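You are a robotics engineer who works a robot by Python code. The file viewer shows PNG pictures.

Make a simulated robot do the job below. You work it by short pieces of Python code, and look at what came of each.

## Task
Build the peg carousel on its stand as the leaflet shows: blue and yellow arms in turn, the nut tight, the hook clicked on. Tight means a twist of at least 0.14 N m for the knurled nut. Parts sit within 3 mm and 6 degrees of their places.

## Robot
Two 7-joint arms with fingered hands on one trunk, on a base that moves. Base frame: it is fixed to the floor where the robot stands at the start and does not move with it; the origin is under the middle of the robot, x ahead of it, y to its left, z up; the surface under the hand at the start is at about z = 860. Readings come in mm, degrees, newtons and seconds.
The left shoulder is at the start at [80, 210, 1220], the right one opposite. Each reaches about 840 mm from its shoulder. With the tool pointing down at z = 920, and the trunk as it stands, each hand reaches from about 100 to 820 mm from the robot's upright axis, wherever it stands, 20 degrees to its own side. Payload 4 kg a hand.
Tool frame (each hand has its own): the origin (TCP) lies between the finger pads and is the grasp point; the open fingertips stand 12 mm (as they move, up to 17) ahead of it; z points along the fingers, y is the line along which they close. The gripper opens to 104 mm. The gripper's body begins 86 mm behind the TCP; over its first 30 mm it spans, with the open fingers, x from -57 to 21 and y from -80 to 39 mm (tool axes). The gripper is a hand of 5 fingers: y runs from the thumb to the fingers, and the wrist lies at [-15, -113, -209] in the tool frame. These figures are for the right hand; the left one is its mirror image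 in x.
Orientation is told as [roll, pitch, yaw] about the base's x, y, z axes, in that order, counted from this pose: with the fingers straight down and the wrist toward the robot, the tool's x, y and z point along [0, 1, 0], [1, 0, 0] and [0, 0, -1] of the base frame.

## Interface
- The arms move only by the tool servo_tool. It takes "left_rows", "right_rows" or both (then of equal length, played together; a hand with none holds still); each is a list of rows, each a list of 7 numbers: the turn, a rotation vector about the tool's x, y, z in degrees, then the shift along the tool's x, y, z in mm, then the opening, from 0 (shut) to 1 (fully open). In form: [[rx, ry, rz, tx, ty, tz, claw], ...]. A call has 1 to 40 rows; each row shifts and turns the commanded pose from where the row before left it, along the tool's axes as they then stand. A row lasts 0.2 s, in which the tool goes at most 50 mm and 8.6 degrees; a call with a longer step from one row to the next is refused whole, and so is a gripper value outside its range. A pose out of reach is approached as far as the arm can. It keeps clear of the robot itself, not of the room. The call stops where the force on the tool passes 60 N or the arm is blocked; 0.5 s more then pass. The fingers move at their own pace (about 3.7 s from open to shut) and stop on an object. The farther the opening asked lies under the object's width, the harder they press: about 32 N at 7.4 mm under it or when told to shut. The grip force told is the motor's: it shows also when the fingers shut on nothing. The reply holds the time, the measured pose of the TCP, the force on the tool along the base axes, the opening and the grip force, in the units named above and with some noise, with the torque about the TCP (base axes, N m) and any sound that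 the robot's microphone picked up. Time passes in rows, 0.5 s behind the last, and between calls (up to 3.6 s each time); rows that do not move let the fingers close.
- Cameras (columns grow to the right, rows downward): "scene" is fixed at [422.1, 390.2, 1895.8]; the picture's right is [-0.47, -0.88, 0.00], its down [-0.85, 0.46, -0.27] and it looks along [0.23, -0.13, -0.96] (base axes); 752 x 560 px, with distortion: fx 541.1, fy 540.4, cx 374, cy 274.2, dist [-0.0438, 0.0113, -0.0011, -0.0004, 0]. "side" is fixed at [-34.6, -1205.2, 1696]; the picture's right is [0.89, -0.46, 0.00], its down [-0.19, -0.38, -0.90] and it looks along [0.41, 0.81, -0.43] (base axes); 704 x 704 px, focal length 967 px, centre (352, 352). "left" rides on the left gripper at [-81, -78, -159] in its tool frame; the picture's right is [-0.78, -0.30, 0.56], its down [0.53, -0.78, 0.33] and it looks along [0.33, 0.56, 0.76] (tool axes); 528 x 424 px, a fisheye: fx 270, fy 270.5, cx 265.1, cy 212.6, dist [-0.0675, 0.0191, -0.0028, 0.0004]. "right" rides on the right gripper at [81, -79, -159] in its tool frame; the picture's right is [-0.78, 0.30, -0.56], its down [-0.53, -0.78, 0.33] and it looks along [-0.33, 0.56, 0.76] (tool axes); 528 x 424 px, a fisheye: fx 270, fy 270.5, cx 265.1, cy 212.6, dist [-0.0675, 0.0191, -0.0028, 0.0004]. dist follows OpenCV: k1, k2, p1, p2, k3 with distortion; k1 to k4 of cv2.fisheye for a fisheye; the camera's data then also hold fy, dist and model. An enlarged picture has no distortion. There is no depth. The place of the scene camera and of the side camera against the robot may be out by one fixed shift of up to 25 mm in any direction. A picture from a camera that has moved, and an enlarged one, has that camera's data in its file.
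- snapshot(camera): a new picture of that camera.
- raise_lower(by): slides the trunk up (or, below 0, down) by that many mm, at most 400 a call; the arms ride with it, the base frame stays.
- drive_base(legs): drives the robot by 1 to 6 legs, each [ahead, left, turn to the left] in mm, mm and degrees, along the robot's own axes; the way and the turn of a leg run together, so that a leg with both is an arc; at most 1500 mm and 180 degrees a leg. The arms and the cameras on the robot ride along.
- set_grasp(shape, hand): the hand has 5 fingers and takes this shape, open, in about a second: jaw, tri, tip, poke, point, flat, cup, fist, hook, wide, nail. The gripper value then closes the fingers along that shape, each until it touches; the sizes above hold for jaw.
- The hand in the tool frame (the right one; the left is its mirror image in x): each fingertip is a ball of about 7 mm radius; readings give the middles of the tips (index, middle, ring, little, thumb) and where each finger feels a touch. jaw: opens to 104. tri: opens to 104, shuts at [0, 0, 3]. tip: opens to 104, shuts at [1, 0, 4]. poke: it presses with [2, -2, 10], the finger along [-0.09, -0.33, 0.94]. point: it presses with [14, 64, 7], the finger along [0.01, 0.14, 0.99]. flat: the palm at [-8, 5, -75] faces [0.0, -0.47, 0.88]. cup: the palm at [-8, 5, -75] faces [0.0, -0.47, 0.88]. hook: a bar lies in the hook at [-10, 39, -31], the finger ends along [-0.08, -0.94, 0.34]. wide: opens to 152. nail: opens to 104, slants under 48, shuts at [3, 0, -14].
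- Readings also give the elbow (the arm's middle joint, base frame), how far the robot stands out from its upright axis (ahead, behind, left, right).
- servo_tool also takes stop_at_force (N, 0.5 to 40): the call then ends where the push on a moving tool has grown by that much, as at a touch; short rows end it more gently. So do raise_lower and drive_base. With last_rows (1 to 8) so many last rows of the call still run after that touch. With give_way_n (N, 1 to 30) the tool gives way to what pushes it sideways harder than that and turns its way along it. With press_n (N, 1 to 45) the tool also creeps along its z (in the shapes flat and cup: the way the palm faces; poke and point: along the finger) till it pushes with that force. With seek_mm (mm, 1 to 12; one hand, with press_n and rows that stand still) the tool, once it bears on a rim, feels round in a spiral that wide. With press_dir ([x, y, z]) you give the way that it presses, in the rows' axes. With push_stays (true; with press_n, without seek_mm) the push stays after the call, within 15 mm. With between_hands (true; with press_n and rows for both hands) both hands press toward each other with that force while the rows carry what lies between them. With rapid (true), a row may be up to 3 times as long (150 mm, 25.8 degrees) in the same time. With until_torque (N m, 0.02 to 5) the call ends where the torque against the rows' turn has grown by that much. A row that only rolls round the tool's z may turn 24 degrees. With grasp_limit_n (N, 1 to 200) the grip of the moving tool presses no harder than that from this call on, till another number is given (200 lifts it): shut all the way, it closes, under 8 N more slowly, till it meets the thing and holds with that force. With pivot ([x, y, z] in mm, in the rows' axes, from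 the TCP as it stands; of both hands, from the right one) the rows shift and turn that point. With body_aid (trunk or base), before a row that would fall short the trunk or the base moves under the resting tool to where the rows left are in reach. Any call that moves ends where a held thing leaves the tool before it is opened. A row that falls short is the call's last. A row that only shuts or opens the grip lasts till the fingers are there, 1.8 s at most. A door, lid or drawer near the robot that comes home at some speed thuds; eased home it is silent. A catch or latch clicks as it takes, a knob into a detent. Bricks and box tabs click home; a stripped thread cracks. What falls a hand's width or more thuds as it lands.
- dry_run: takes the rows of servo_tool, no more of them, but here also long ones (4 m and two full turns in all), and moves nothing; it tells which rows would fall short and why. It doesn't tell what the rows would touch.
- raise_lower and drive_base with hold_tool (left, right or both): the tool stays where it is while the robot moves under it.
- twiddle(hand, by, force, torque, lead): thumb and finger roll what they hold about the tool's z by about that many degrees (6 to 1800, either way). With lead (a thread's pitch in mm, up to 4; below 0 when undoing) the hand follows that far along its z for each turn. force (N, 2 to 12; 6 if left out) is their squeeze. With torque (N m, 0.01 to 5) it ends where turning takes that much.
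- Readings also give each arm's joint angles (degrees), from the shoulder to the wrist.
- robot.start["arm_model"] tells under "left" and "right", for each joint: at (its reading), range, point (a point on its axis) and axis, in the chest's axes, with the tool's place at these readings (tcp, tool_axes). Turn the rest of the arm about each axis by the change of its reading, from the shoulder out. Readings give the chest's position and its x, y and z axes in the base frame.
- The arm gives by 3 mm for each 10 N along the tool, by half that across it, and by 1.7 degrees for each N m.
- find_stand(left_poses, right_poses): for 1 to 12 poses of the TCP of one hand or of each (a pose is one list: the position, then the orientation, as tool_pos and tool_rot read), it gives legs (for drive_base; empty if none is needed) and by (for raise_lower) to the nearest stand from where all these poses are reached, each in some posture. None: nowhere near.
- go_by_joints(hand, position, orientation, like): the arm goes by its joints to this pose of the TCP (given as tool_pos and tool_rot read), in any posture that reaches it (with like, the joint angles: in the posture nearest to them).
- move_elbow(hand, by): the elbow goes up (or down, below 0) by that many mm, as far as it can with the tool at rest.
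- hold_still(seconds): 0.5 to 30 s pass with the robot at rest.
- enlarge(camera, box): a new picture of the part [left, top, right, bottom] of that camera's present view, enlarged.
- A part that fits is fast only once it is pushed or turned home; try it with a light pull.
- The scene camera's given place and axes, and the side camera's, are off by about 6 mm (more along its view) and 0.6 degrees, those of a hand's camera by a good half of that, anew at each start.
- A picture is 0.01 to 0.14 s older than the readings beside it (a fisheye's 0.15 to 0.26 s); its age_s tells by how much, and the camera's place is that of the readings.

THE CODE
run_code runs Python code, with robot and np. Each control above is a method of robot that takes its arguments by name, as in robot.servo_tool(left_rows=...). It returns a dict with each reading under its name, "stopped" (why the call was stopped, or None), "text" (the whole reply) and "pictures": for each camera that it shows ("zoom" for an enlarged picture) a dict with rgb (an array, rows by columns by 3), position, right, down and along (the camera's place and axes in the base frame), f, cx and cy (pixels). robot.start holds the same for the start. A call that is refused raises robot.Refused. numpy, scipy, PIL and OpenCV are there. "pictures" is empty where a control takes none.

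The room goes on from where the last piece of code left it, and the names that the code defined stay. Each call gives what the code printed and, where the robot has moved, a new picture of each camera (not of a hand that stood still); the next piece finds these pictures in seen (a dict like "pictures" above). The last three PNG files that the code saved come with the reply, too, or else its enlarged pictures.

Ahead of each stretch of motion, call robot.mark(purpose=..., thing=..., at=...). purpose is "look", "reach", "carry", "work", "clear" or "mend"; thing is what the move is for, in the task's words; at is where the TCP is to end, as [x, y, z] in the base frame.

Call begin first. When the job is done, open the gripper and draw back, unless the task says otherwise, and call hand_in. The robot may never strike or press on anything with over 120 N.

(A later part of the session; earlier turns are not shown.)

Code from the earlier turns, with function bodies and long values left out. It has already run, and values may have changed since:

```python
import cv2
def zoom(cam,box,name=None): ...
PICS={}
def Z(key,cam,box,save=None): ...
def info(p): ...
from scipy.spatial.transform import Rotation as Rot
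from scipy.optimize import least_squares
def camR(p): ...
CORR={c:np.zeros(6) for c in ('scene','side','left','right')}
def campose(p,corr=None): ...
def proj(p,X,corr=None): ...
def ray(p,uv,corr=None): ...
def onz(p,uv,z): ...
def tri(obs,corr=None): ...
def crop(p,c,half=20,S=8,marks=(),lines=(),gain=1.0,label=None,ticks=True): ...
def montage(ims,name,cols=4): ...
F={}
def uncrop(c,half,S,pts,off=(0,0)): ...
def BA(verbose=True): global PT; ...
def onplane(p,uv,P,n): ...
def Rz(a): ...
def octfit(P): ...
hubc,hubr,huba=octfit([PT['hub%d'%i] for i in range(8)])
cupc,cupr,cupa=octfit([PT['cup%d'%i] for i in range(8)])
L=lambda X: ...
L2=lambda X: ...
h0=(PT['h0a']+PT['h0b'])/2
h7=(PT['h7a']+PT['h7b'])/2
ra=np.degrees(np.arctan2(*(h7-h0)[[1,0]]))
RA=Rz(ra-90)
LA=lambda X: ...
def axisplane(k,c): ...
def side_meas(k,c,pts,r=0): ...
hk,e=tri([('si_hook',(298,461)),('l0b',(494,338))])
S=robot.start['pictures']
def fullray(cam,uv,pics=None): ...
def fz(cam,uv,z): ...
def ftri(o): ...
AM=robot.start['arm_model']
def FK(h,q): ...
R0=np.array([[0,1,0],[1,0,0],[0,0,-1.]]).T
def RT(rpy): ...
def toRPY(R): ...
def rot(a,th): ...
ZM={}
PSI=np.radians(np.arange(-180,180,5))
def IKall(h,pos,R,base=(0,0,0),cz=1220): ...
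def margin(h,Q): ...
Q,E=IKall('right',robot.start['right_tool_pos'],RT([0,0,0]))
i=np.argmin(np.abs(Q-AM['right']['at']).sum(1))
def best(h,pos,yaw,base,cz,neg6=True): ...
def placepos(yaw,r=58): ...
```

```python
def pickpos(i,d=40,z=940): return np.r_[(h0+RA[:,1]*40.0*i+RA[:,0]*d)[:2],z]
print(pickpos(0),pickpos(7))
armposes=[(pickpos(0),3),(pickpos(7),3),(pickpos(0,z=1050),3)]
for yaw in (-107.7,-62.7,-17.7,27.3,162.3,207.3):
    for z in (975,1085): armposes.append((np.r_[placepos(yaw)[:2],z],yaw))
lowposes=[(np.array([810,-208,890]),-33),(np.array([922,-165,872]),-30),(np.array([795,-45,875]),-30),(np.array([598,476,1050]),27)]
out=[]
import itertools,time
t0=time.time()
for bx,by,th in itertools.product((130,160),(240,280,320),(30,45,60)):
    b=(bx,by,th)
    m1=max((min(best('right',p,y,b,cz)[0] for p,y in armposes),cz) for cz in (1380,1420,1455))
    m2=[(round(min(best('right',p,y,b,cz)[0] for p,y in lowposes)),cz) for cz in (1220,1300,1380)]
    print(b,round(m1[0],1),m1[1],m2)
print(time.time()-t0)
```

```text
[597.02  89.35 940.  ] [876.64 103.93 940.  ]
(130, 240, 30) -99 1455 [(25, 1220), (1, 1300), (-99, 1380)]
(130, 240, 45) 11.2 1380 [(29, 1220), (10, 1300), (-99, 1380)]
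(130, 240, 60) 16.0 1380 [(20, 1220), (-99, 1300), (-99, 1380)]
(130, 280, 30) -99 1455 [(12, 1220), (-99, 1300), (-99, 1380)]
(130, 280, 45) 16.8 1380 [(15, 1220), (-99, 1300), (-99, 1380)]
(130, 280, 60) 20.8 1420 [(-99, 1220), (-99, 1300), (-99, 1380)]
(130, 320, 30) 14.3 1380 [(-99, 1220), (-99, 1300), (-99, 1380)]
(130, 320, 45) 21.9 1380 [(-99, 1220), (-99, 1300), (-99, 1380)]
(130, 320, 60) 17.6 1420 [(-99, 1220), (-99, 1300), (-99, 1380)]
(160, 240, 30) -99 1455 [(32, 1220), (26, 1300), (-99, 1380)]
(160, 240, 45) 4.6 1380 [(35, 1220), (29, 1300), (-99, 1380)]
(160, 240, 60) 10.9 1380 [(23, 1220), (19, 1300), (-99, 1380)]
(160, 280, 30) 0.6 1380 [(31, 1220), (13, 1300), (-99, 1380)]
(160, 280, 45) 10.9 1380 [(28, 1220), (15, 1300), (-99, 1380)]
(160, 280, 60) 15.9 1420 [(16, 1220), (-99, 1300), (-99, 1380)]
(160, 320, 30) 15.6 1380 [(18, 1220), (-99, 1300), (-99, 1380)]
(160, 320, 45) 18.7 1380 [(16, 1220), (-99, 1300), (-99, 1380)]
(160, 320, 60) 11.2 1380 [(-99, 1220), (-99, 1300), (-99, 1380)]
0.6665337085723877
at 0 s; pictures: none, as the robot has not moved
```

```python
def rows_from(poses,start):
    p,R=start;rows=[]
    for p2,R2,c in poses:
        rv=np.degrees(Rot.from_matrix(R.T@R2).as_rotvec());rows.append([float(v) for v in (*rv,*(R.T@(p2-p)),c)]);p,R=p2,R2
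    return rows
def emu(seq,base,cz):
    st=(np.array(robot.start['right_tool_pos']),RT(robot.start['right_tool_rot']))
    ps=[];pp=None
    for p,y in seq:
        p=Rz(base[2]).T@(np.array(p,float)-[base[0],base[1],cz-1220]);y=y-base[2]
        if pp is not None and abs(y-pp[1])>100: ps.append(((p+pp[0])/2,RT([0,0,(y+pp[1])/2]),1))
        ps.append((p,RT([0,0,y]),1));pp=(p,y)
    return robot.dry_run(right_rows=rows_from(ps,st))
B=(155,295,45)
up=lambda p,z:np.r_[p[:2],z]
for yaw in (-107.7,207.3,162.3):
  for cz in (1380,1430):
    r=emu([(pickpos(3,z=1050),3),(pickpos(3),3),(pickpos(3,z=1050),3),(up(placepos(yaw),1085),yaw),(placepos(yaw),yaw),(up(placepos(yaw),1040),yaw),(pickpos(7,z=1000),3),(pickpos(7),3)],B,cz)
    print(yaw,cz,r['text'])
print(r.keys())
print(emu([((810,-208,1000),-33),((810,-208,890),-33),((810,-208,1030),-33),((598,476,1030),-18),((598,476,970),-18),((598,476,1030),27),((922,-165,1030),-33),((922,-165,872),-33)],B,1220)['text'])
```

```text
-107.7 1380 every row is in reach
right fingertips at the last pose, as now bent (base frame): [[421.0, -681.0, 777.0], [411.0, -695.0, 776.0], [399.0, -707.0, 779.0], [388.0, -717.0, 798.0], [330.0, -608.0, 777.0]]
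-107.7 1430 every row is in reach
right fingertips at the last pose, as now bent (base frame): [[421.0, -681.0, 727.0], [411.0, -695.0, 726.0], [399.0, -707.0, 729.0], [388.0, -717.0, 748.0], [330.0, -608.0, 727.0]]
207.3 1380 every row is in reach
right fingertips at the last pose, as now bent (base frame): [[421.0, -681.0, 777.0], [411.0, -695.0, 776.0], [399.0, -707.0, 779.0], [388.0, -717.0, 798.0], [330.0, -608.0, 777.0]]
207.3 1430 every row is in reach
right fingertips at the last pose, as now bent (base frame): [[421.0, -681.0, 727.0], [411.0, -695.0, 726.0], [399.0, -707.0, 729.0], [388.0, -717.0, 748.0], [331.0, -607.0, 727.0]]
162.3 1380 every row is in reach
right fingertips at the last pose, as now bent (base frame): [[421.0, -681.0, 777.0], [411.0, -695.0, 776.0], [399.0, -707.0, 779.0], [388.0, -717.0, 798.0], [330.0, -608.0, 777.0]]
162.3 1430 every row is in reach
right fingertips at the last pose, as now bent (base frame): [[421.0, -681.0, 727.0], [411.0, -695.0, 726.0], [399.0, -707.0, 729.0], [388.0, -717.0, 748.0], [330.0, -607.0, 727.0]]
dict_keys(['stopped', 'text', 'every row is in reach', 'right fingertips at the last pose, as now bent (base frame)', 'pictures'])
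every row is in reach
right fingertips at the last pose, as now bent (base frame): [[234.0, -925.0, 868.0], [217.0, -929.0, 867.0], [201.0, -933.0, 871.0], [186.0, -934.0, 890.0], [204.0, -812.0, 869.0]]
at 0 s; pictures: scene, side
```

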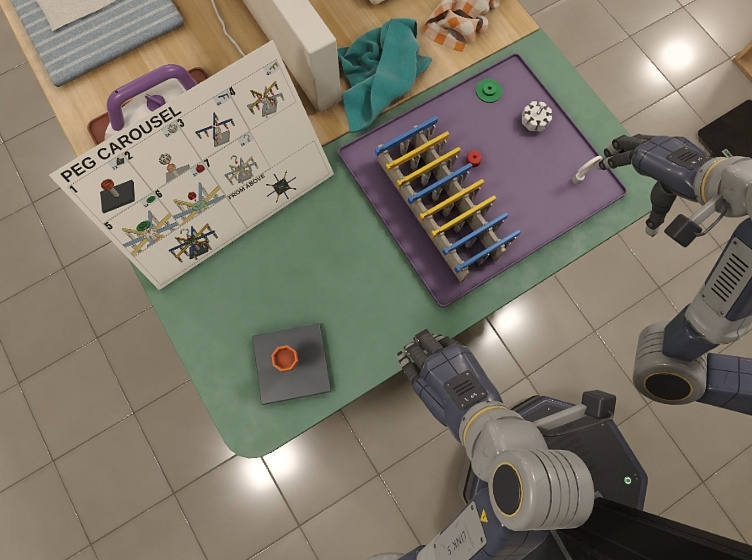

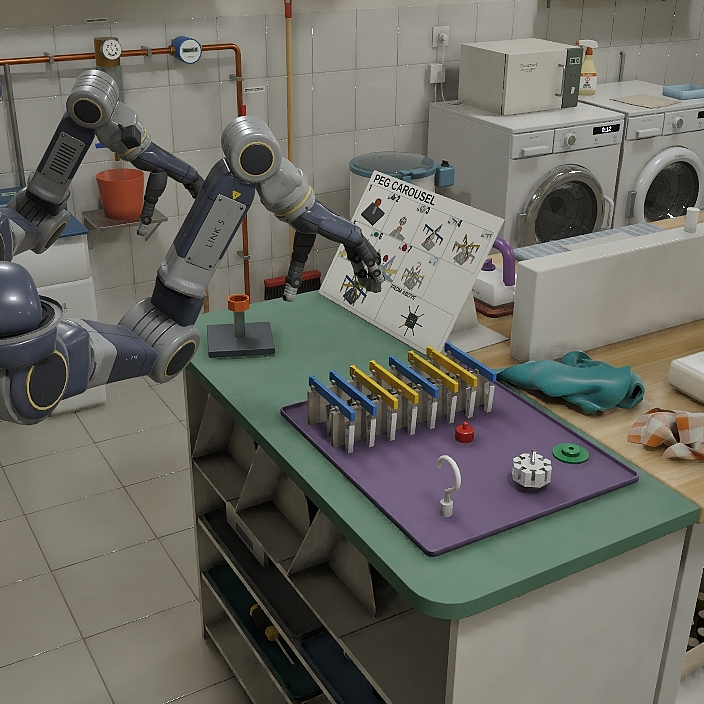

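```python
def arc_leg(cur,tgt,frac=1):
    d=Rz(cur[2])[:2,:2].T@(np.array(tgt[:2],float)-cur[:2]);th=np.radians(tgt[2]-cur[2])
    V=np.array([[np.sin(th),-(1-np.cos(th))],[1-np.cos(th),np.sin(th)]])/th
    return [float(v*frac) for v in (*np.linalg.solve(V,d),np.degrees(th))]
robot.mark(purpose='reach',thing='hub',at=[810,-208,888])
leg=arc_leg(np.array([0,0,0.]),B,0.5);print(leg)
r=robot.drive_base(legs=[leg]);cur=np.array(r['robot x, y, heading']);print(cur,r['stopped'])
if r['stopped'] is None and abs(cur[0]-106)<13 and abs(cur[1]-132)<13:
    r=robot.drive_base(legs=[arc_leg(cur,B)])
print(r['text'])
```

```text
[131.3977218456221, 109.40458989120557, 22.5]
[109.6 133.1  22.3] None
time: 4.3
left_tool_pos: [255.9, 788.6, 1188.7]
left_tool_rot: [-0.2, 0.1, 44.8]
left_contact_force: [-0.2, 0.2, 0.1]
left_torque: [-0.01, 0.0, 0.01]
left_grip_width: 103.7
left_finger_force: 0.1
left_shape: jaw
left_fingertips: [[-5.5, 56.7, 3.0], [11.2, 59.0, 3.7], [27.8, 59.7, 0.2], [43.6, 56.7, -18.8], [0.5, -59.1, 1.4]]
left_joint angles: [58.1, 83.9, -36.8, 111.9, 73.4, -115.5, 36.9]
left_elbow: [-18.0, 782.1, 1171.1]
right_tool_pos: [581.0, 612.1, 1189.1]
right_tool_rot: [-0.2, 0.0, 44.8]
right_contact_force: [0.5, -0.2, 0.7]
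right_torque: [0.0, 0.05, 0.01]
right_grip_width: 103.5
right_finger_force: 0.1
right_shape: jaw
right_fingertips: [[6.9, 57.8, 2.8], [-11.0, 59.1, 3.6], [-28.3, 58.8, -0.6], [-42.9, 56.7, -18.3], [0.5, -58.9, 2.3]]
right_joint angles: [-40.1, 76.7, 26.0, 89.8, -45.5, -115.5, -12.9]
right_elbow: [373.1, 484.6, 1134.8]
trunk travel left (down, up): [-595.0, 245.0]
robot x, y, heading: [154.2, 290.1, 44.7]
stands out: [605.0, 270.0, 547.0, 299.0]
chest position: [151.1, 294.7, 1218.7]
chest axes: [[0.7099, 0.7043, -0.0027], [-0.7043, 0.7099, -0.0017], [0.0007, 0.0031, 1.0]]
at 4 s; pictures: scene, right, left, side
```

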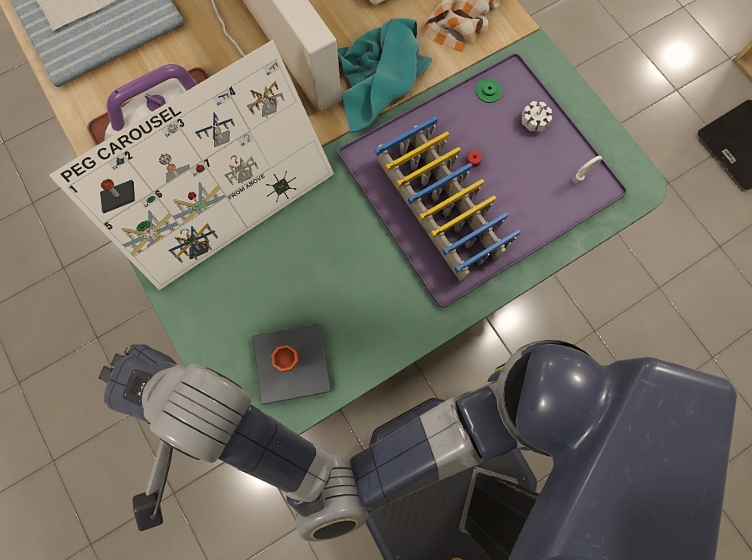

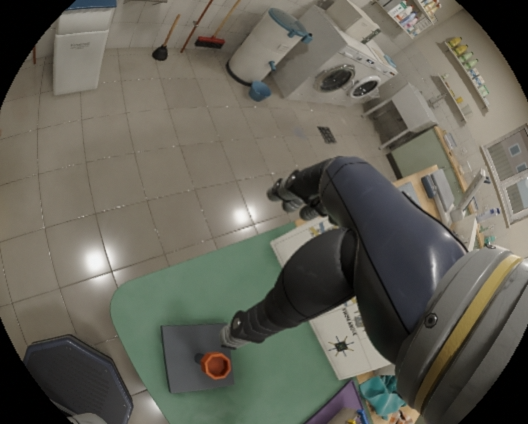

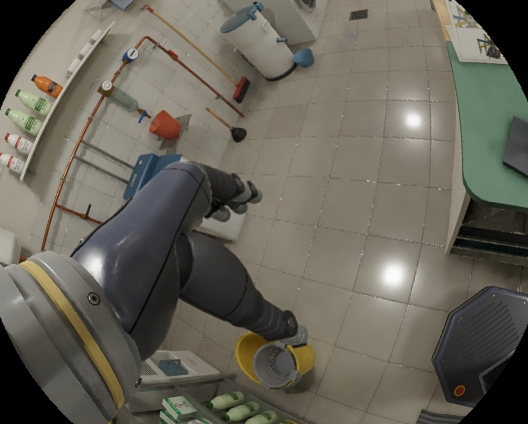

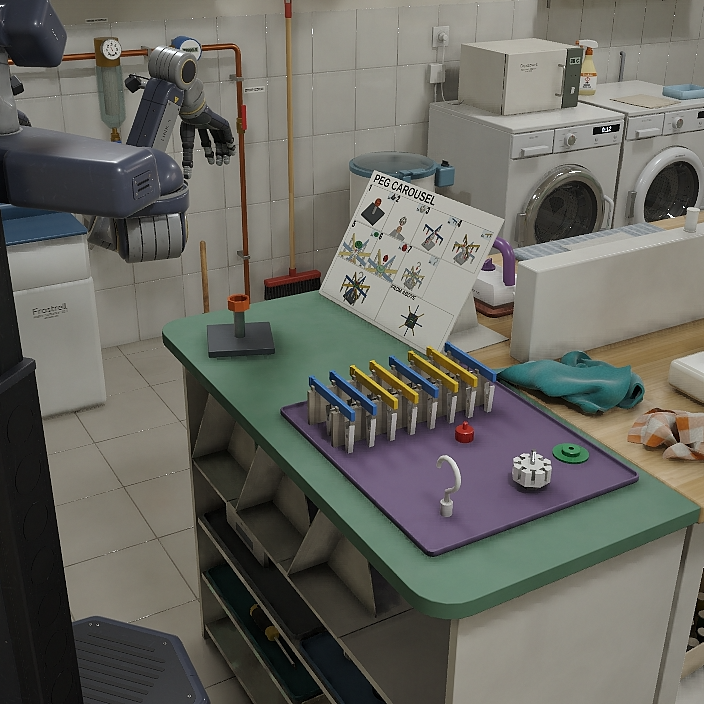

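```python
FULL={c:dict(S[c],cam=c) for c in S}
def snap(cam):
    r=robot.snapshot(camera=cam);p=dict(r['pictures'][cam],cam=cam);FULL[cam]=p;return p,r
def projfull(p,X):
    R,t=campose(p);q=(np.atleast_2d(X)-t)@R
    K=np.array([[p['f'],0,p['cx']],[0,p.get('fy',p['f']),p['cy']],[0,0,1.]])
    if p.get('model')=='fisheye': return cv2.fisheye.distortPoints((q[:,:2]/q[:,2:])[None],K,np.array(p['dist']))[0].squeeze()
    return cv2.projectPoints(q,np.zeros(3),np.zeros(3),K,np.array(p.get('dist',np.zeros(5)),float))[0].squeeze()
def ZX(key,cam,X,half,save=None):
    p=snap(cam)[0] if cam in('left','right') else FULL[cam]
    u,v=projfull(p,X);H,W=p['rgb'].shape[:2];hv=half*(0.745 if cam=='scene' else 1)
    u=np.clip(u,half,W-half);v=np.clip(v,hv,H-hv)
    return Z(key,cam,[u-half,v-hv,u+half,v+hv],save)
for i in range(4):
    p,r=snap('right');print(p['position'],p['right'],r.get('right_tool_pos'),r.get('right_tool_rot'),r.get('time'))
print(r['text'])
p=ZX('r1','right',cupc,40)
uv=proj(p,[PT['cup%d'%i] for i in range(8)]);print(uv)
montage([crop('r1',uv.mean(0),80,5,marks=uv)],'a.png')
```

```text
[ 466.8  614.3 1349.9] [ 0.76 -0.34  0.56] None None None
[ 466.8  614.3 1349.9] [ 0.76 -0.34  0.56] None None None
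[ 466.8  614.3 1349.9] [ 0.76 -0.34  0.56] None None None
[ 466.8  614.3 1349.9] [ 0.76 -0.34  0.56] None None None
taken
[[346.87 177.91]
 [348.93 234.85]
 [317.57 286.35]
 [268.78 301.14]
 [232.51 267.54]
 [231.97 206.75]
 [266.41 156.44]
 [312.84 145.76]]
at 4 s; pictures: a.png
```

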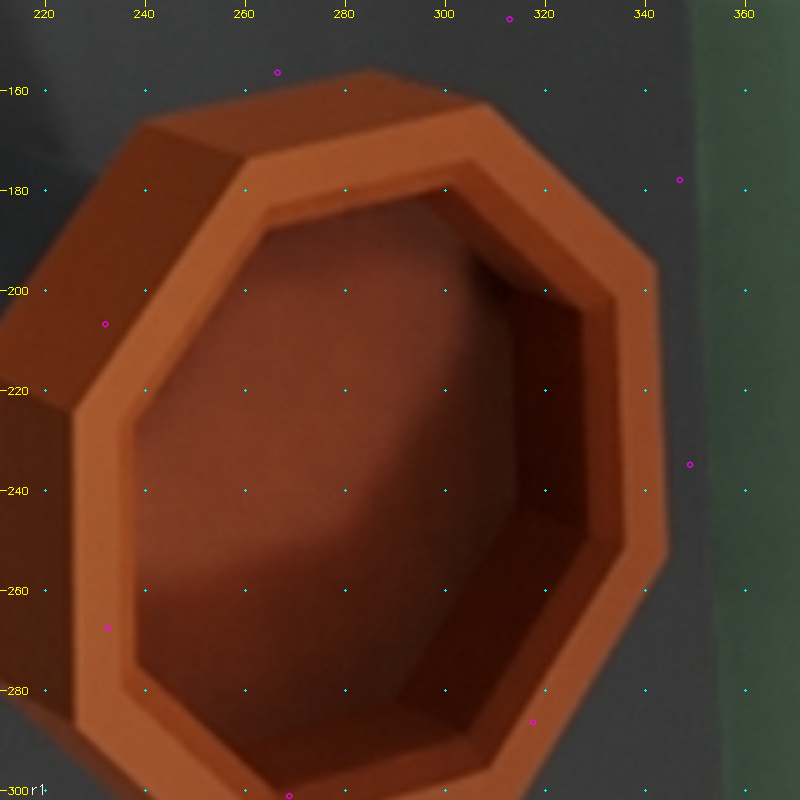

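```python
B=(152,293,44.8)
for cz in (1340,1360,1380,1400):
    print(cz,[round(best('right',p,y,B,cz)[0]) for p,y in armposes+lowposes])
LAST=r_last=None
LOG=[]
def note(r,show=True):
    global LAST
    LAST=r;LOG.append({k:v for k,v in r.items() if k!='pictures'})
    if show:
        extra=[l for l in r['text'].split('\n') if not l.startswith(('left_','right_','chest','stands','robot x','trunk','time'))]
        print('t',r['time'],'pos',r['right_tool_pos'],'rot',r['right_tool_rot'],'F',r['right_contact_force'],'T',r['right_torque'],'w',r['right_grip_width'],'g',r['right_finger_force'],'stop',r['stopped'],*extra)
        for k in r:
            if k.startswith('right_') and k[6:] not in ('tool_pos','tool_rot','contact_force','torque','grip_width','finger_force','shape','fingertips','joint angles','elbow'): print('  ',k,r[k])
    return r
def arm(): print('q',LAST['right_joint angles'],'elbow',LAST['right_elbow'],'chest',LAST['chest position'],'tips',LAST['right_fingertips'])
def meas(): return np.array(LAST['right_tool_pos'],float),RT(LAST['right_tool_rot'])
def plan(way,v=42,w=7.5,blend=60,v0=12,v1=8,acc=12):
    """way: list of (pos, rpy(unwrapped), claw), first is the start. Rounded corners, eased speed."""
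    P=np.array([np.r_[p,rpy,c] for p,rpy,c in way],float)
    met=lambda d:max(np.linalg.norm(d[:3]),np.linalg.norm(d[3:6])*v/w)
    pts=[P[0]]
    for i in range(1,len(P)-1):
        a,b=P[i-1]-P[i],P[i+1]-P[i];bl=blend[i-1] if hasattr(blend,'__len__') else blend
        A=P[i]+a*min(0.5 if i>1 else 0.9,bl/max(met(a),1e-6));C=P[i]+b*min(0.5 if i<len(P)-2 else 0.9,bl/max(met(b),1e-6))
        for s in np.linspace(0,1,12): pts.append((1-s)**2*A+2*s*(1-s)*P[i]+s*s*C)
    pts.append(P[-1]);pts=np.array(pts)
    s=np.r_[0,np.cumsum([met(d)+1e-9 for d in np.diff(pts,axis=0)])];Ltot=s[-1]
    n=1
    while True:
        k=np.arange(n);st=np.minimum(v,np.minimum(v0+acc*k,v1+acc*(n-1-k)))
        if st.sum()>=Ltot: break
        n+=1
    ss=np.cumsum(st)*Ltot/st.sum()
    return np.array([np.interp(ss,s,pts[:,j]) for j in range(7)]).T
CMD=None  # commanded pos, rpy, claw
def mkrows(T): return rows_from([(t[:3],RT(t[3:6]),float(np.clip(t[6],0,1))) for t in T],(CMD[:3],RT(CMD[3:6])))
def play(T,dry=False,**kw):
    global CMD
    rows=mkrows(T)
    if dry: print(len(rows),robot.dry_run(right_rows=rows)['text'].split('\nright fingertips')[0]);return
    r=note(robot.servo_tool(right_rows=rows,**kw));CMD=np.array(T[-1]).copy()
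    if r['stopped'] or 'press_n' in kw or 'give_way_n' in kw: sync(CMD[6])
    return r
def sync(c=None):
    global CMD
    rpy=np.array(LAST['right_tool_rot'],float)
    if CMD is not None: rpy[2]+=360*round((CMD[5]-rpy[2])/360)
    CMD=np.r_[LAST['right_tool_pos'],rpy,CMD[6] if c is None else c]
def path(way,**kw):
    W=[(CMD[:3],CMD[3:6],CMD[6])]+[(p,[0,0,y] if np.isscalar(y) else y,c) for p,y,c in way];return plan(W,**kw)
r1uv=uncrop(uv.mean(0).round(),80,5,[(657,263),(669,552),(75,727),(73,411),(247,158),(487,102)])
for n,q in zip((0,1,4,5,6,7),r1uv): print(onz('r1',q,cupc[2])-PT['cup%d'%n])
```

```text
1340 [20, 54, 13, 25, 19, 36, 34, 29, 28, 31, 22, 38, 31, 25, 19, 36, -99, 64, 29]
1360 [17, 57, 15, 25, 21, 36, 34, 28, 29, 34, 23, 39, 32, 26, 21, 31, -99, 66, 30]
1380 [15, 58, 17, 26, 22, 36, 35, 27, 31, 33, 24, 40, 33, 26, 23, 26, -99, 62, 32]
1400 [13, 60, 20, 26, 24, 36, 36, 26, 31, 30, 26, 40, 35, 26, 24, 19, -99, 58, 34]
[-3.29 -3.98 -0.12]
[-3.25 -4.04  0.05]
[-3.66 -4.07  0.01]
[-3.51 -3.66  0.01]
[-3.6  -3.81  0.02]
[-3.25 -4.01  0.01]
at 4 s; pictures: none, as the robot has not moved
```

```python
robot.mark(purpose='reach',thing='hub',at=[812,-205,892])
note(robot.raise_lower(by=150))
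note(robot.set_grasp(shape='tri',hand='right'));arm()
sync(1.0)
T=path([((700,120,1130),0,0.95),((812,-205,1040),-32.8,0.8),((812,-205,950),-32.8,0.8)],v=48,blend=[250,70])
play(T,dry=True)
```

```text
t 6.7 pos [580.5, 613.1, 1339.1] rot [-0.1, 0.1, 44.8] F [0.0, -0.2, 0.3] T [-0.02, 0.0, 0.01] w 103.5 g 0.2 stop None
t 7.6 pos [579.1, 612.8, 1338.6] rot [-0.1, 0.0, 44.7] F [0.2, 0.6, 0.2] T [0.03, 0.0, -0.01] w 102.0 g 0.0 stop None
q [-40.2, 76.5, 26.0, 90.0, -45.4, -115.5, -12.8] elbow [372.8, 486.3, 1280.8] chest [152.3, 295.2, 1370.6] tips [[7.8, 58.1, 2.4], [-8.6, 58.7, 3.9], [-25.1, -7.7, -50.4], [-35.1, -9.3, -56.3], [0.5, -58.9, 2.3]]
24 every row is in reach
at 8 s; pictures: scene, right, left, side
```

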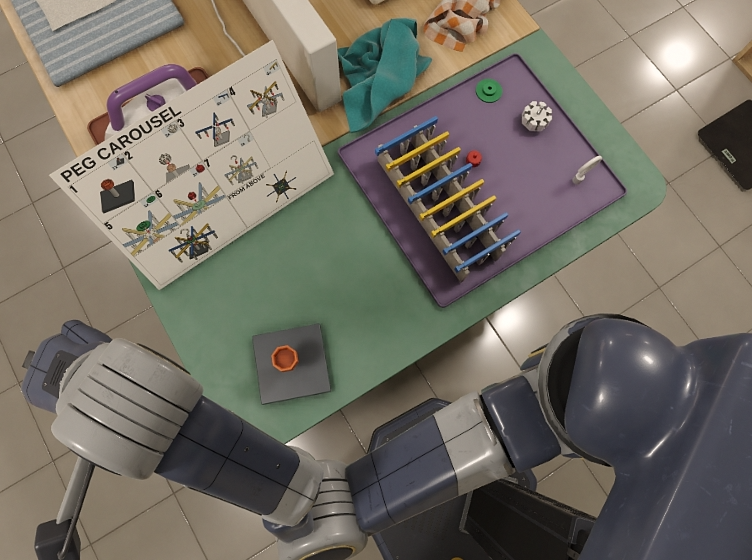

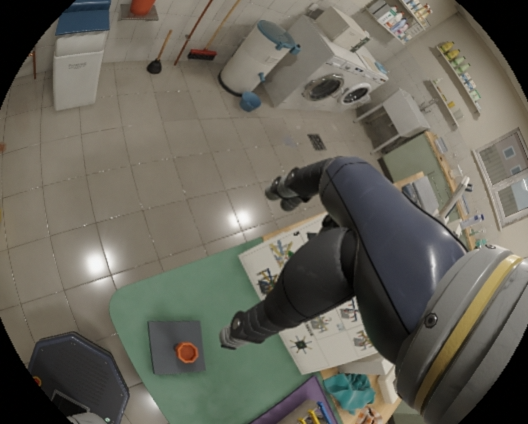

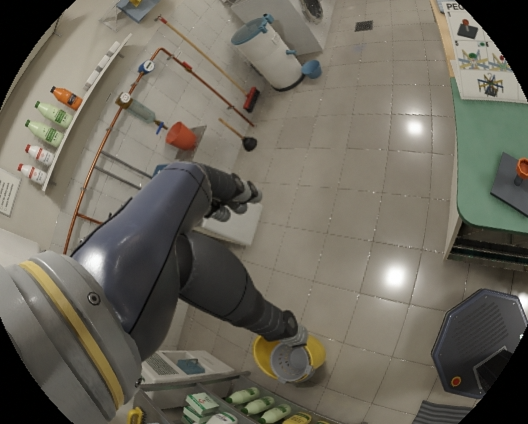

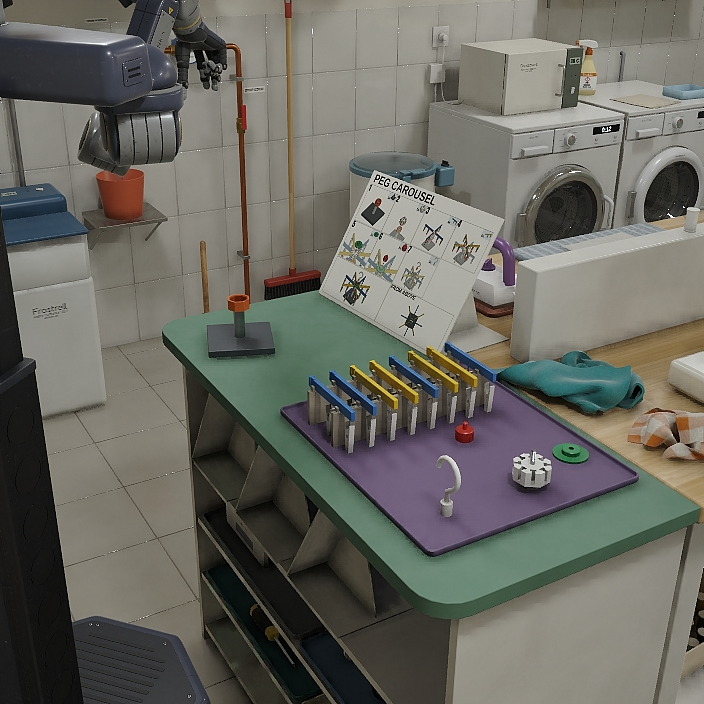

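```python
play(T);arm()
ZX('r2','right',hubc,70,'a.png')
pp,RR=meas()
ZX('si2','side',pp-[0,0,20],70)
tips=np.array(LAST['right_fingertips'])@RR.T+pp
montage([crop('si2',(352,352),352,1,marks=proj(PICS['si2'],tips))],'b.png')
montage([crop('r2',(264,264),264,2,marks=proj(PICS['r2'],[PT['hub%d'%i] for i in range(8)]+[PT['stud']]))],'a.png')
```

```text
t 13.6 pos [813.8, -206.4, 951.1] rot [0.0, -0.2, -32.8] F [-0.3, 0.2, 0.6] T [-0.01, 0.01, 0.01] w 83.4 g 0.0 stop None right joints allow a turn about the tool's z of: [70.0, -40.0]
q [66.6, 64.6, 87.5, 43.4, -41.3, -45.4, -50.2] elbow [617.5, 115.3, 1240.0] chest [154.6, 292.0, 1369.8] tips [[9.3, 49.0, 4.3], [-9.6, 48.8, 4.4], [-24.7, -7.5, -55.3], [-36.3, -7.6, -61.3], [0.3, -49.9, 2.4]]
at 14 s; pictures: scene, right, side, b.png, a.png
```

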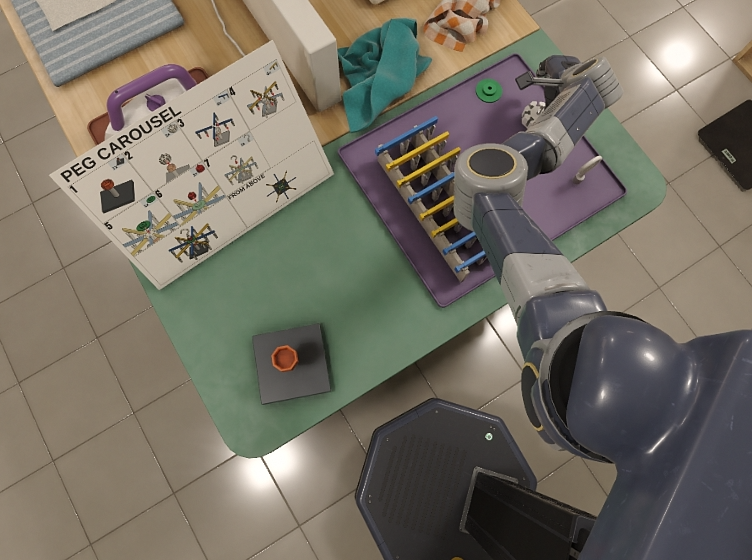

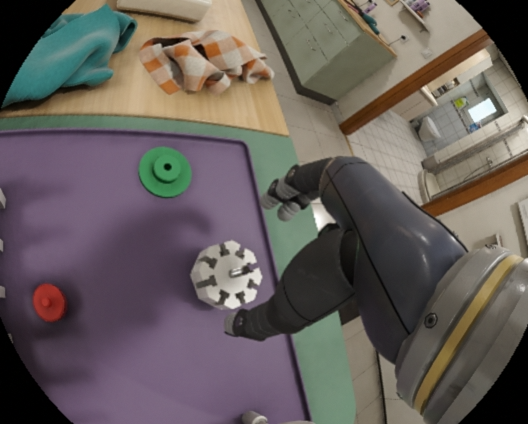

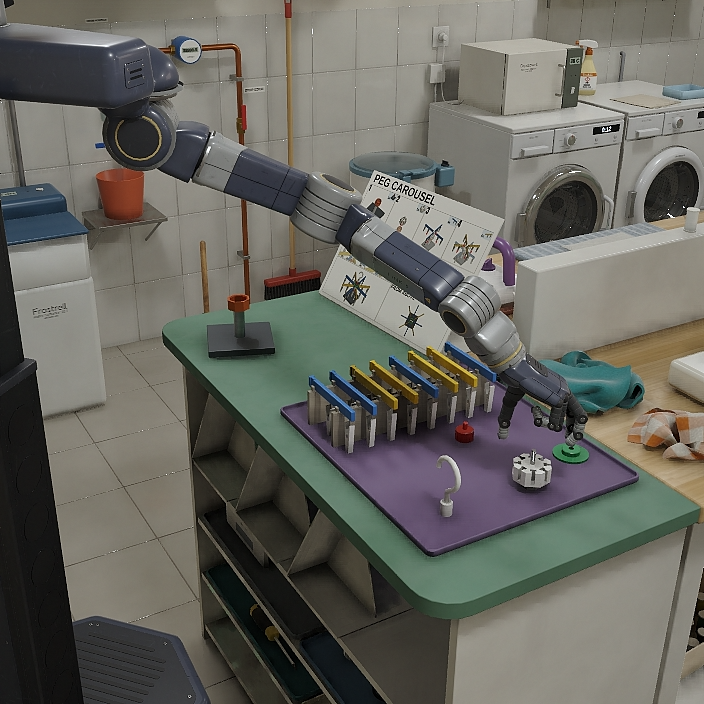

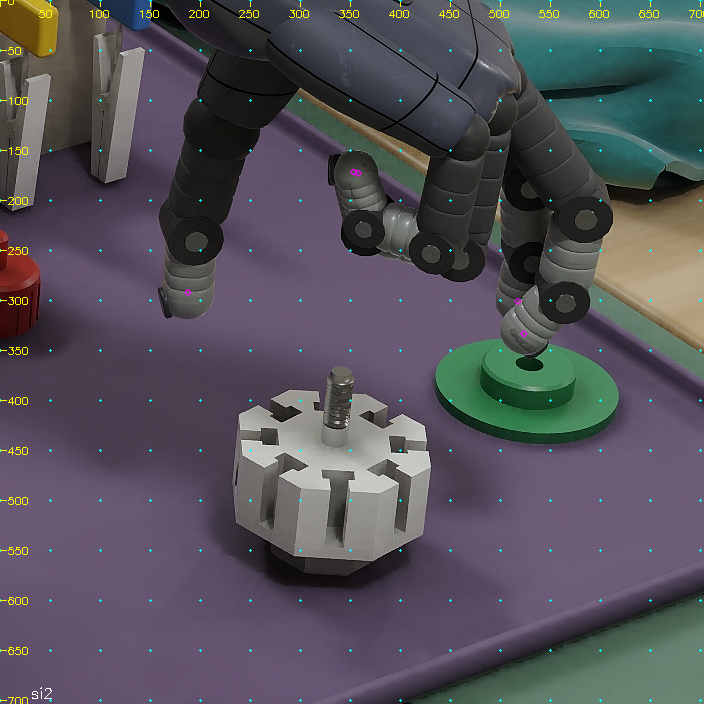

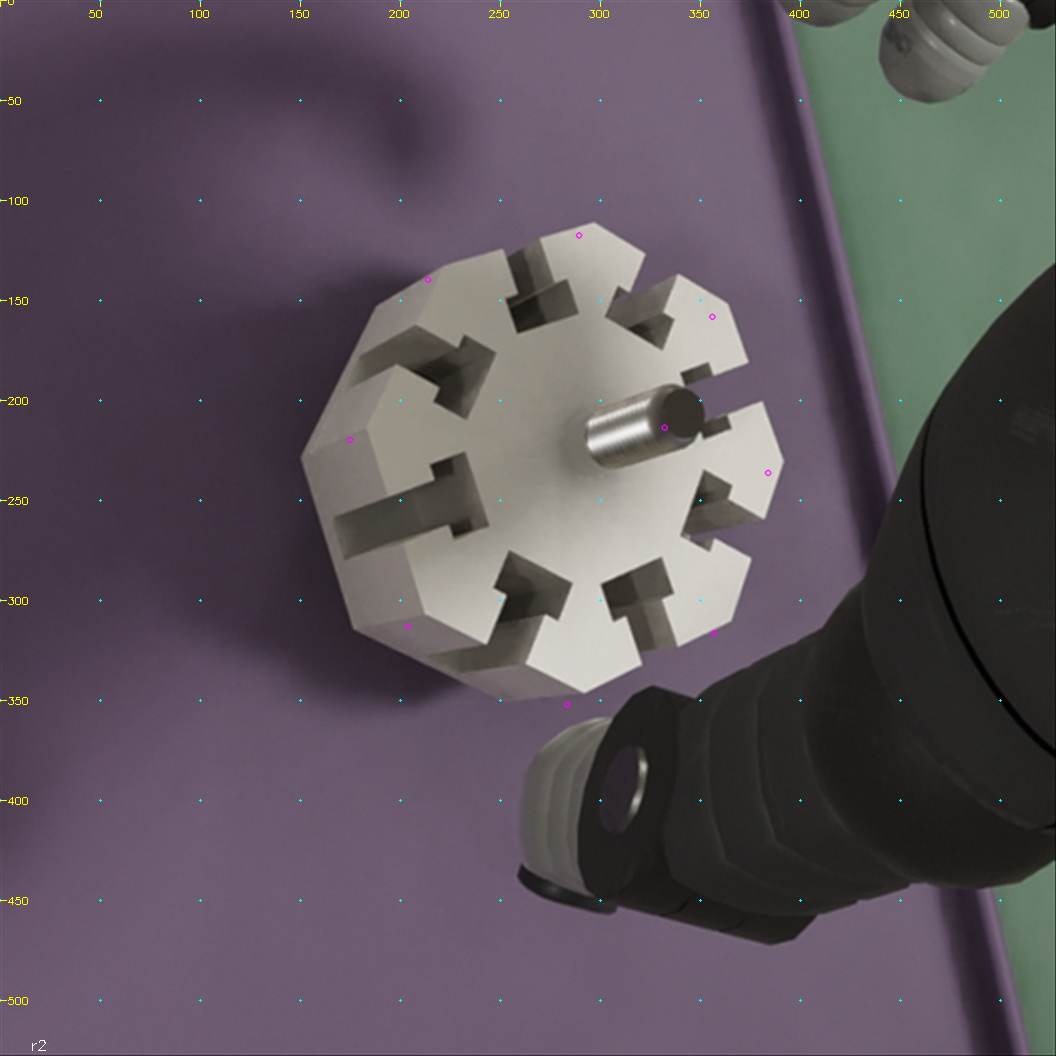

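```python
from scipy.ndimage import map_coordinates, gaussian_filter
def grads(p,sig=1.0):
    key='_g%.1f'%sig
    if key not in p:
        im=np.sqrt(p['rgb'].astype(float)/255)*255
        p[key]=(np.stack([gaussian_filter(im[...,c],sig,order=(0,1)) for c in range(3)]),np.stack([gaussian_filter(im[...,c],sig,order=(1,0)) for c in range(3)]))
    return p[key]
def gn(p,uv,n,sig=1.0):
    gx,gy=grads(p,sig);co=[uv[...,1],uv[...,0]];a=0;b=0
    for c in range(3):
        X=map_coordinates(gx[c],co,order=1);Y=map_coordinates(gy[c],co,order=1)
        a=a+(X*n[...,0]+Y*n[...,1])**2;b=b+(X*n[...,1]-Y*n[...,0])**2
    return np.maximum(np.sqrt(a)-np.sqrt(b),0)
def samp(segs,step=0.6,end=0.35):
    P=[];D=[]
    for a,b in segs:
        a=np.array(a,float);b=np.array(b,float);L=np.linalg.norm(b-a);d=(b-a)/L
        e=min(end,L/2);n=max(1,int((L-2*e)/step)+1)
        for s in (np.linspace(e,L-e,n) if n>1 else [L/2]): P.append(a+d*s);D.append(d)
    return np.array(P),np.array(D)
def loop(pts): return list(zip(pts,list(pts[1:])+[pts[0]]))
def hub_outline():
    pts=[]
    for k in range(8):
        for q in [(28,-2.86),(21.55,-2.86),(21.55,-4.82),(16.75,-4.82),(16.75,4.82),(21.55,4.82),(21.55,2.86),(28,2.86),(28,11.6)]: pts.append(Rz(45*k)@np.r_[q,0])
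    return pts
HUB=samp(loop(hub_outline()))
octo=lambda r,z=0:[Rz(45*k)@np.array([r,r*np.tan(np.pi/8),z]) for k in range(8)]
CUP=samp(loop(octo(21))+loop(octo(17.85)))
def circ(r,z=0,n=60):
    a=np.linspace(0,2*np.pi,n,endpoint=False);return np.c_[r*np.cos(a),r*np.sin(a),np.full(n,z)],np.c_[-np.sin(a),np.cos(a),0*a]
def cat(*m): return np.vstack([a for a,b in m]),np.vstack([b for a,b in m])
def RP(x): return Rot.from_euler('xyz',x[3:6],degrees=True).as_matrix()
def W(M,x): R=RP(x);return M[0]@R.T+x[:3],M[1]@R.T
def pn(p,M,x):
    P,D=W(M,x);uv=proj(p,P);t=proj(p,P+0.1*D)-uv;t/=np.linalg.norm(t,axis=1)[:,None]+1e-9;return uv,np.c_[-t[:,1],t[:,0]]
def shiftsearch(p,M,x,rad=25,cap=6):
    uv,n=pn(p,M,x);k=max(1,len(uv)//250);uv=uv[::k];n=n[::k]
    g=np.arange(-rad,rad+1,1.5);sh=np.stack(np.meshgrid(g,g),-1).reshape(-1,2)
    sc=np.minimum(gn(p,uv[None]+sh[:,None],n[None],1.5),cap).mean(1);return sh[np.argmax(sc)]
def match(p,M,x,sh=(0,0),rad=4,thr=2.0):
    uv,n=pn(p,M,x);uv=uv+sh;d=np.arange(-rad,rad+.01,0.25)
    g=gn(p,uv[:,None]+d[None,:,None]*n[:,None],n[:,None]);g=gaussian_filter(g,(0,1.5));j=np.argmax(g,1)
    ok=(g.max(1)>thr)&(j>0)&(j<len(d)-1)
    return np.where(ok)[0],(uv+d[j][:,None]*n)[ok],n[ok]
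def fit(keys,M,x0,sig,rad=25,show=True,xi=None,thr=2.0):
    """pose (x,y,z,roll,pitch,yaw) of an edge model, prior x0 +- sig"""
    if isinstance(keys,str): keys=[keys]
    Ms=M if isinstance(M,list) else [M]*len(keys)
    x0=np.array(x0,float);x=x0.copy() if xi is None else np.array(xi,float);sig=np.array(sig,float)
    for it,rr in enumerate((6,4,2.5,2)):
        ms=[match(PICS[k],m,x,shiftsearch(PICS[k],m,x,rad) if it==0 and rad else (0,0),rr,thr) for k,m in zip(keys,Ms)]
        def er(x): return [((proj(PICS[k],W(m,x)[0][i])-q)*n).sum(1) for k,m,(i,q,n) in zip(keys,Ms,ms)]
        def res(x):
            c=rr/3;return np.concatenate([c*np.sign(e)*np.sqrt(np.log1p((e/c)**2))/1.0 for e in er(x)]+[(x-x0)/sig])
        x=least_squares(res,x,x_scale=np.minimum(sig,1)).x
    global MS;MS=ms
    if show: print(keys,x,[('%d/%d'%(len(e),len(m[0])),round(float(np.median(np.abs(e))),2)) for e,m in zip(er(x),Ms)])
    return x
def over(k,items,c=None,half=None,S=None,gain=1.2,size=600):
    p=PICS[k];uvs=[proj(p,W(M,np.array(x))[0]) for M,x in items];al=np.vstack(uvs)
    if c is None: c=(al.max(0)+al.min(0))/2
    if half is None: half=int((al.max(0)-al.min(0)).max()/2+15)
    S=S or max(1,int(size/2/half));im=crop(k,c,half,S,gain=gain);c=np.round(c)
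    for uv,col in zip(uvs,[(255,0,255),(0,255,0),(255,0,0)]):
        for q in (uv-c)*S+half*S:
            if 0<=q[0]<im.shape[1]-1 and 0<=q[1]<im.shape[0]-1: im[int(q[1]):int(q[1])+2,int(q[0]):int(q[0])+2]=col
    return im
xh=fit(['sc_hub','si_hub'],HUB,np.r_[hubc,0,0,huba],[2,2,2,1,1,2],rad=5)
xc=fit(['sc_stand','si_stand'],CUP,np.r_[cupc,0,0,cupa],[2,2,2,1,1,2],rad=5)
x2=fit('r2',HUB,xh,[5,5,5,.3,.3,2])
x1=fit('r1',CUP,xc,[5,5,5,.3,.3,2])
p=PICS['r2'];print(RR.T@(p['position']-pp),RR.T@camR(p))
p=PICS['r0a'];R_=RT(robot.start['right_tool_rot']);print(R_.T@(p['position']-robot.start['right_tool_pos']),R_.T@camR(p))
ZX('r2f','right',(tips[0]+tips[1])/2,40)
montage([over('r2',[(HUB,x2)]),crop('r2f',(264,264),150,2,marks=proj(PICS['r2f'],tips[:2]))],'a.png')
```

```text
['sc_hub', 'si_hub'] [ 809.95 -207.76  901.89    0.08   -0.13   12.11] [('653/664', 0.25), ('632/664', 0.24)]
['sc_stand', 'si_stand'] [598.05 476.12 958.37   0.2   -0.11 -17.82] [('416/416', 0.24), ('402/416', 0.04)]
['r2'] [ 810.97 -208.6   905.35    0.09    0.02   12.25] [('648/664', 0.23)]
['r1'] [593.28 473.34 962.19   0.08   0.01 -17.78] [('385/416', 0.02)]
[  79.79  -77.03 -160.57] [[-0.78 -0.54 -0.33]
 [ 0.3  -0.78  0.56]
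 [-0.56  0.33  0.76]]
[  80.02  -78.08 -158.6 ] [[-0.78 -0.53 -0.33]
 [ 0.29 -0.78  0.56]
 [-0.56  0.33  0.76]]
at 14 s; pictures: a.png
```

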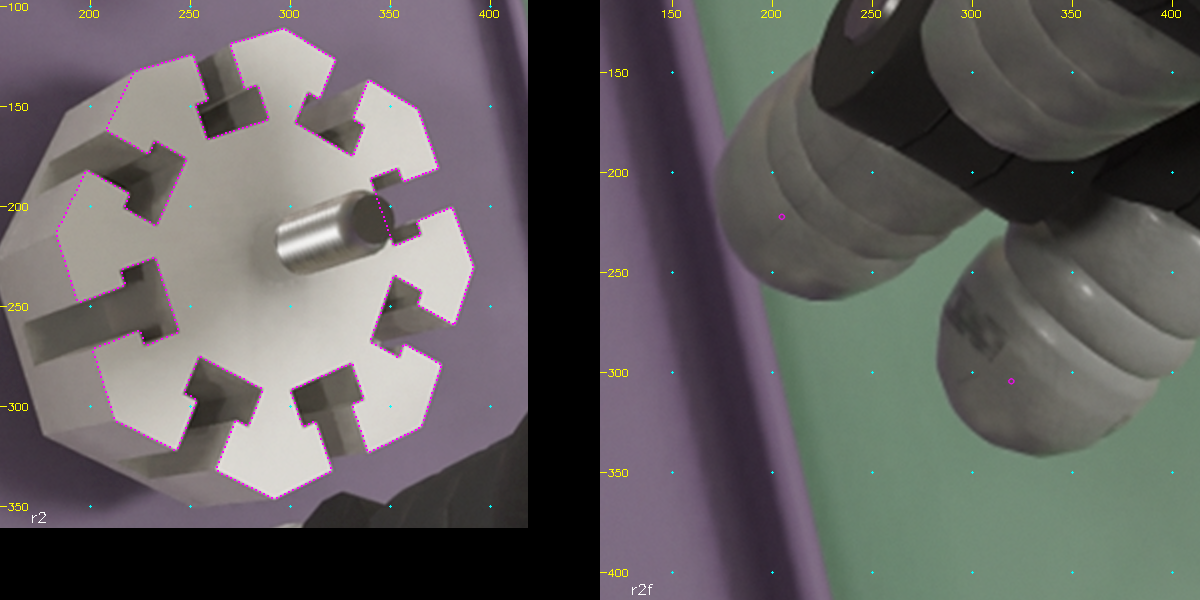

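```python
CN=np.array([81,-79,-159.])
RN=Rot.from_matrix([RR.T@camR(PICS['r2']),R_.T@camR(PICS['r0a']),RT([-0.2,0,44.8]).T@camR(PICS['r1'])]).mean().as_matrix()
CORR['tool']=CORR['right'].copy()
def intool(k):
    p=dict(PICS[k]);p.update(position=CN,right=RN[:,0],down=RN[:,1],along=RN[:,2],cam='tool');PICS[k+'t']=p;return k+'t'
def toolread(k,pos,rpy):
    p=PICS[k];Rc=camR(p)@RN.T;R=Rot.from_matrix([Rc,RT(rpy)]).mean().as_matrix()
    return (np.array(pos)+p['position']-R@CN)/2,R
OBS=[];TIP=[]   # OBS: dict(T, g, obs=[(key, Xw, uv)])
def addobs(k,M,xw,xfit,T,kk=None):
    i=np.linspace(0,len(M[0])-1,12).astype(int)
    OBS.append(dict(T=T,g=1,obs=[(k,W(M,xw)[0][i],proj(PICS[kk or k],W(M,xfit)[0][i]))]))
OBS.append(dict(T=toolread('r0a',robot.start['right_tool_pos'],robot.start['right_tool_rot']),g=0,obs=[(k,PT[n][None],np.array([uv])) for n in F for k,uv in F[n] if k.startswith('r0')]))
addobs('r1',CUP,xc,x1,toolread('r1',[581.0,612.1,1189.1],[-0.2,0,44.8]))
addobs('r2',HUB,xh,x2,toolread('r2',LAST['right_tool_pos'],LAST['right_tool_rot']))
ft=np.array(LAST['right_fingertips'])
TIP+=[('r2f',ft[0],(224,211)),('r2f',ft[1],(334,290))]
EXT=[(2,'si2',ft[4],(189,293)),(2,'si2',ft[1],(525,332))]
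G=np.zeros((2,6))
def pin(p,q): return np.c_[p['cx']+p['f']*q[:,0]/q[:,2],p['cy']+p['f']*q[:,1]/q[:,2]]
RV=lambda v:cv2.Rodrigues(np.radians(np.array(v,float)))[0]
GC=np.array([680,200,950.])
def calib():
    global G,TW
    def poses(x):
        out=[]
        for i,o in enumerate(OBS):
            g=x[6+6*o['g']:12+6*o['g']];d=x[18+6*i:24+6*i];Rg=RV(g[:3])
            out.append((Rg@(o['T'][0]+d[3:]-GC)+GC+g[3:],Rg@RV(d[:3])@o['T'][1]))
        return out
    def res(x):
        Rc=RN@RV(x[:3]);tc=CN+RN@x[3:6];r=[x[:3]/0.22,x[3:6]/[2,2,3]]
        r+=[x[6:9]/.15,x[9:12]/3,(x[12:15]-x[6:9])/[.03,.03,.2],(x[15:18]-x[9:12])/[2,2,.3]]
        ps=poses(x)
        for i,o in enumerate(OBS):
            d=x[18+6*i:24+6*i];r+=[d[:3]/0.08,d[3:]/0.6];p,R=ps[i]
            for k,X,uv in o['obs']: r.append((pin(PICS[k],((X-p)@R-tc)@Rc)-uv).ravel()/0.5)
        for k,X,uv in TIP: r.append((pin(PICS[k],((X-tc)@Rc)[None])-uv).ravel()/(PICS[k]['f']/600))
        for i,k,X,uv in EXT: r.append((proj(PICS[k],ps[i][1]@X+ps[i][0])-uv).ravel()/1.5)
        return np.concatenate(r)
    s=least_squares(res,np.r_[CORR['tool'],G.ravel(),np.zeros(6*len(OBS))]);x=s.x
    CORR['tool']=x[:6].copy();G=x[6:18].reshape(2,6).copy();TW=poses(x)
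    sd=np.sqrt(np.diag(np.linalg.inv(s.jac.T@s.jac)))
    print('cost',round(2*s.cost,1),'HE',x[:6],sd[:6],'\nG',G[1],sd[12:18]);print(x[18:].reshape(-1,6)[-4:])
calib();print(TW[-1][0],toRPY(TW[-1][1]),CMD)
```

```text
cost 25.5 HE [ 0.06 -0.09  0.22  0.83  2.71  4.52] [0.1  0.11 0.08 0.48 0.42 0.44] 
G [ 0.01  0.07 -0.19  0.83  1.54 -0.61] [0.07 0.11 0.07 0.57 0.52 0.64]
[[ 0.02 -0.02 -0.02 -0.06 -0.07  0.46]
 [ 0.02 -0.    0.02  0.12  0.22 -0.22]
 [ 0.01  0.01  0.   -0.06 -0.13 -0.25]]
[ 813.75 -206.49  950.8 ] [ -0.05  -0.13 -32.95] [ 812.  -205.   950.     0.     0.   -32.8    0.8]
at 14 s; pictures: none, as the robot has not moved
```

```python
def rebase(p,R=None):
    CMD[:3]=p
    if R is not None:
        rpy=toRPY(R);rpy[2]+=360*round((CMD[5]-rpy[2])/360);CMD[3:6]=rpy
def grip(c,n=1,**kw):
    t=CMD.copy();t[6]=c;return play([t]*n,**kw)
rebase(*TW[-1])
robot.mark(purpose='reach',thing='hub',at=[810,-207.8,895])
play(path([((810,-207.8,925),-32.9,0.72),((810,-207.8,895),-32.9,0.66)],v=20,v0=10,v1=6,blend=15))
if not LAST['stopped']: grip(0,2,grasp_limit_n=25)
arm()
ZX('r3','right',hubc,65);k=intool('r3')
def totool(xw,p,R): return np.r_[R.T@(xw[:3]-p),Rot.from_matrix(R.T@RP(xw)).as_euler('xyz',degrees=True)]
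def toworld(xt,p,R): return np.r_[R@xt[:3]+p,Rot.from_matrix(R@RP(xt)).as_euler('xyz',degrees=True)]
def cmd(): return CMD[:3].copy(),RT(CMD[3:6])
x0=totool(xh,*cmd());print(x0)
xt=fit(k,HUB,x0,[3,3,3,3,3,3]);print(toworld(xt,*cmd()))
ZX('si3','side',hubc,58);xs=fit('si3',HUB,xh,[2,2,.3,2,2,2],rad=10)
montage([over(k,[(HUB,xt)]),over('si3',[(HUB,xs)])],'a.png')
```

```text
t 15.0 pos [810.0, -209.4, 895.6] rot [-0.1, 0.1, -32.8] F [-0.1, 0.4, -0.2] T [0.0, -0.06, 0.01] w 69.7 g 0.1 stop None right joints allow a turn about the tool's z of: [20.0, -30.0]
t 16.9 pos [810.0, -209.2, 895.6] rot [-0.1, 0.1, -32.8] F [0.8, -0.4, 0.8] T [0.0, -0.01, 0.02] w 45.1 g 25.2 stop None right joints allow a turn about the tool's z of: [20.0, -30.0]
   right_mean force [0.12, -0.13, 0.0]
   right_touch [[7.9, 27.3, 4.3], [-8.1, 26.1, 4.2], None, None, [0.4, -28.9, 3.1]]
q [72.5, 59.9, 86.1, 32.0, -40.2, -37.5, -49.2] elbow [593.8, 96.2, 1217.4] chest [154.6, 291.9, 1369.9] tips [[8.1, 30.6, 4.3], [-8.0, 31.0, 3.2], [-25.2, -7.9, -62.6], [-35.2, -8.3, -67.9], [0.0, -33.1, 3.7]]
[   0.     -0.06   -6.89 -179.92    0.13   44.99]
['r3t'] [   0.33   -1.43   -7.05 -179.56    0.62   44.85] [('444/664', 0.22)]
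[ 808.98 -206.74  902.05    0.44   -0.62   12.25]
['si3'] [ 809.09 -207.3   902.01    0.66   -0.58   12.33] [('464/664', 0.24)]
at 17 s; pictures: scene, right, side, a.png
```

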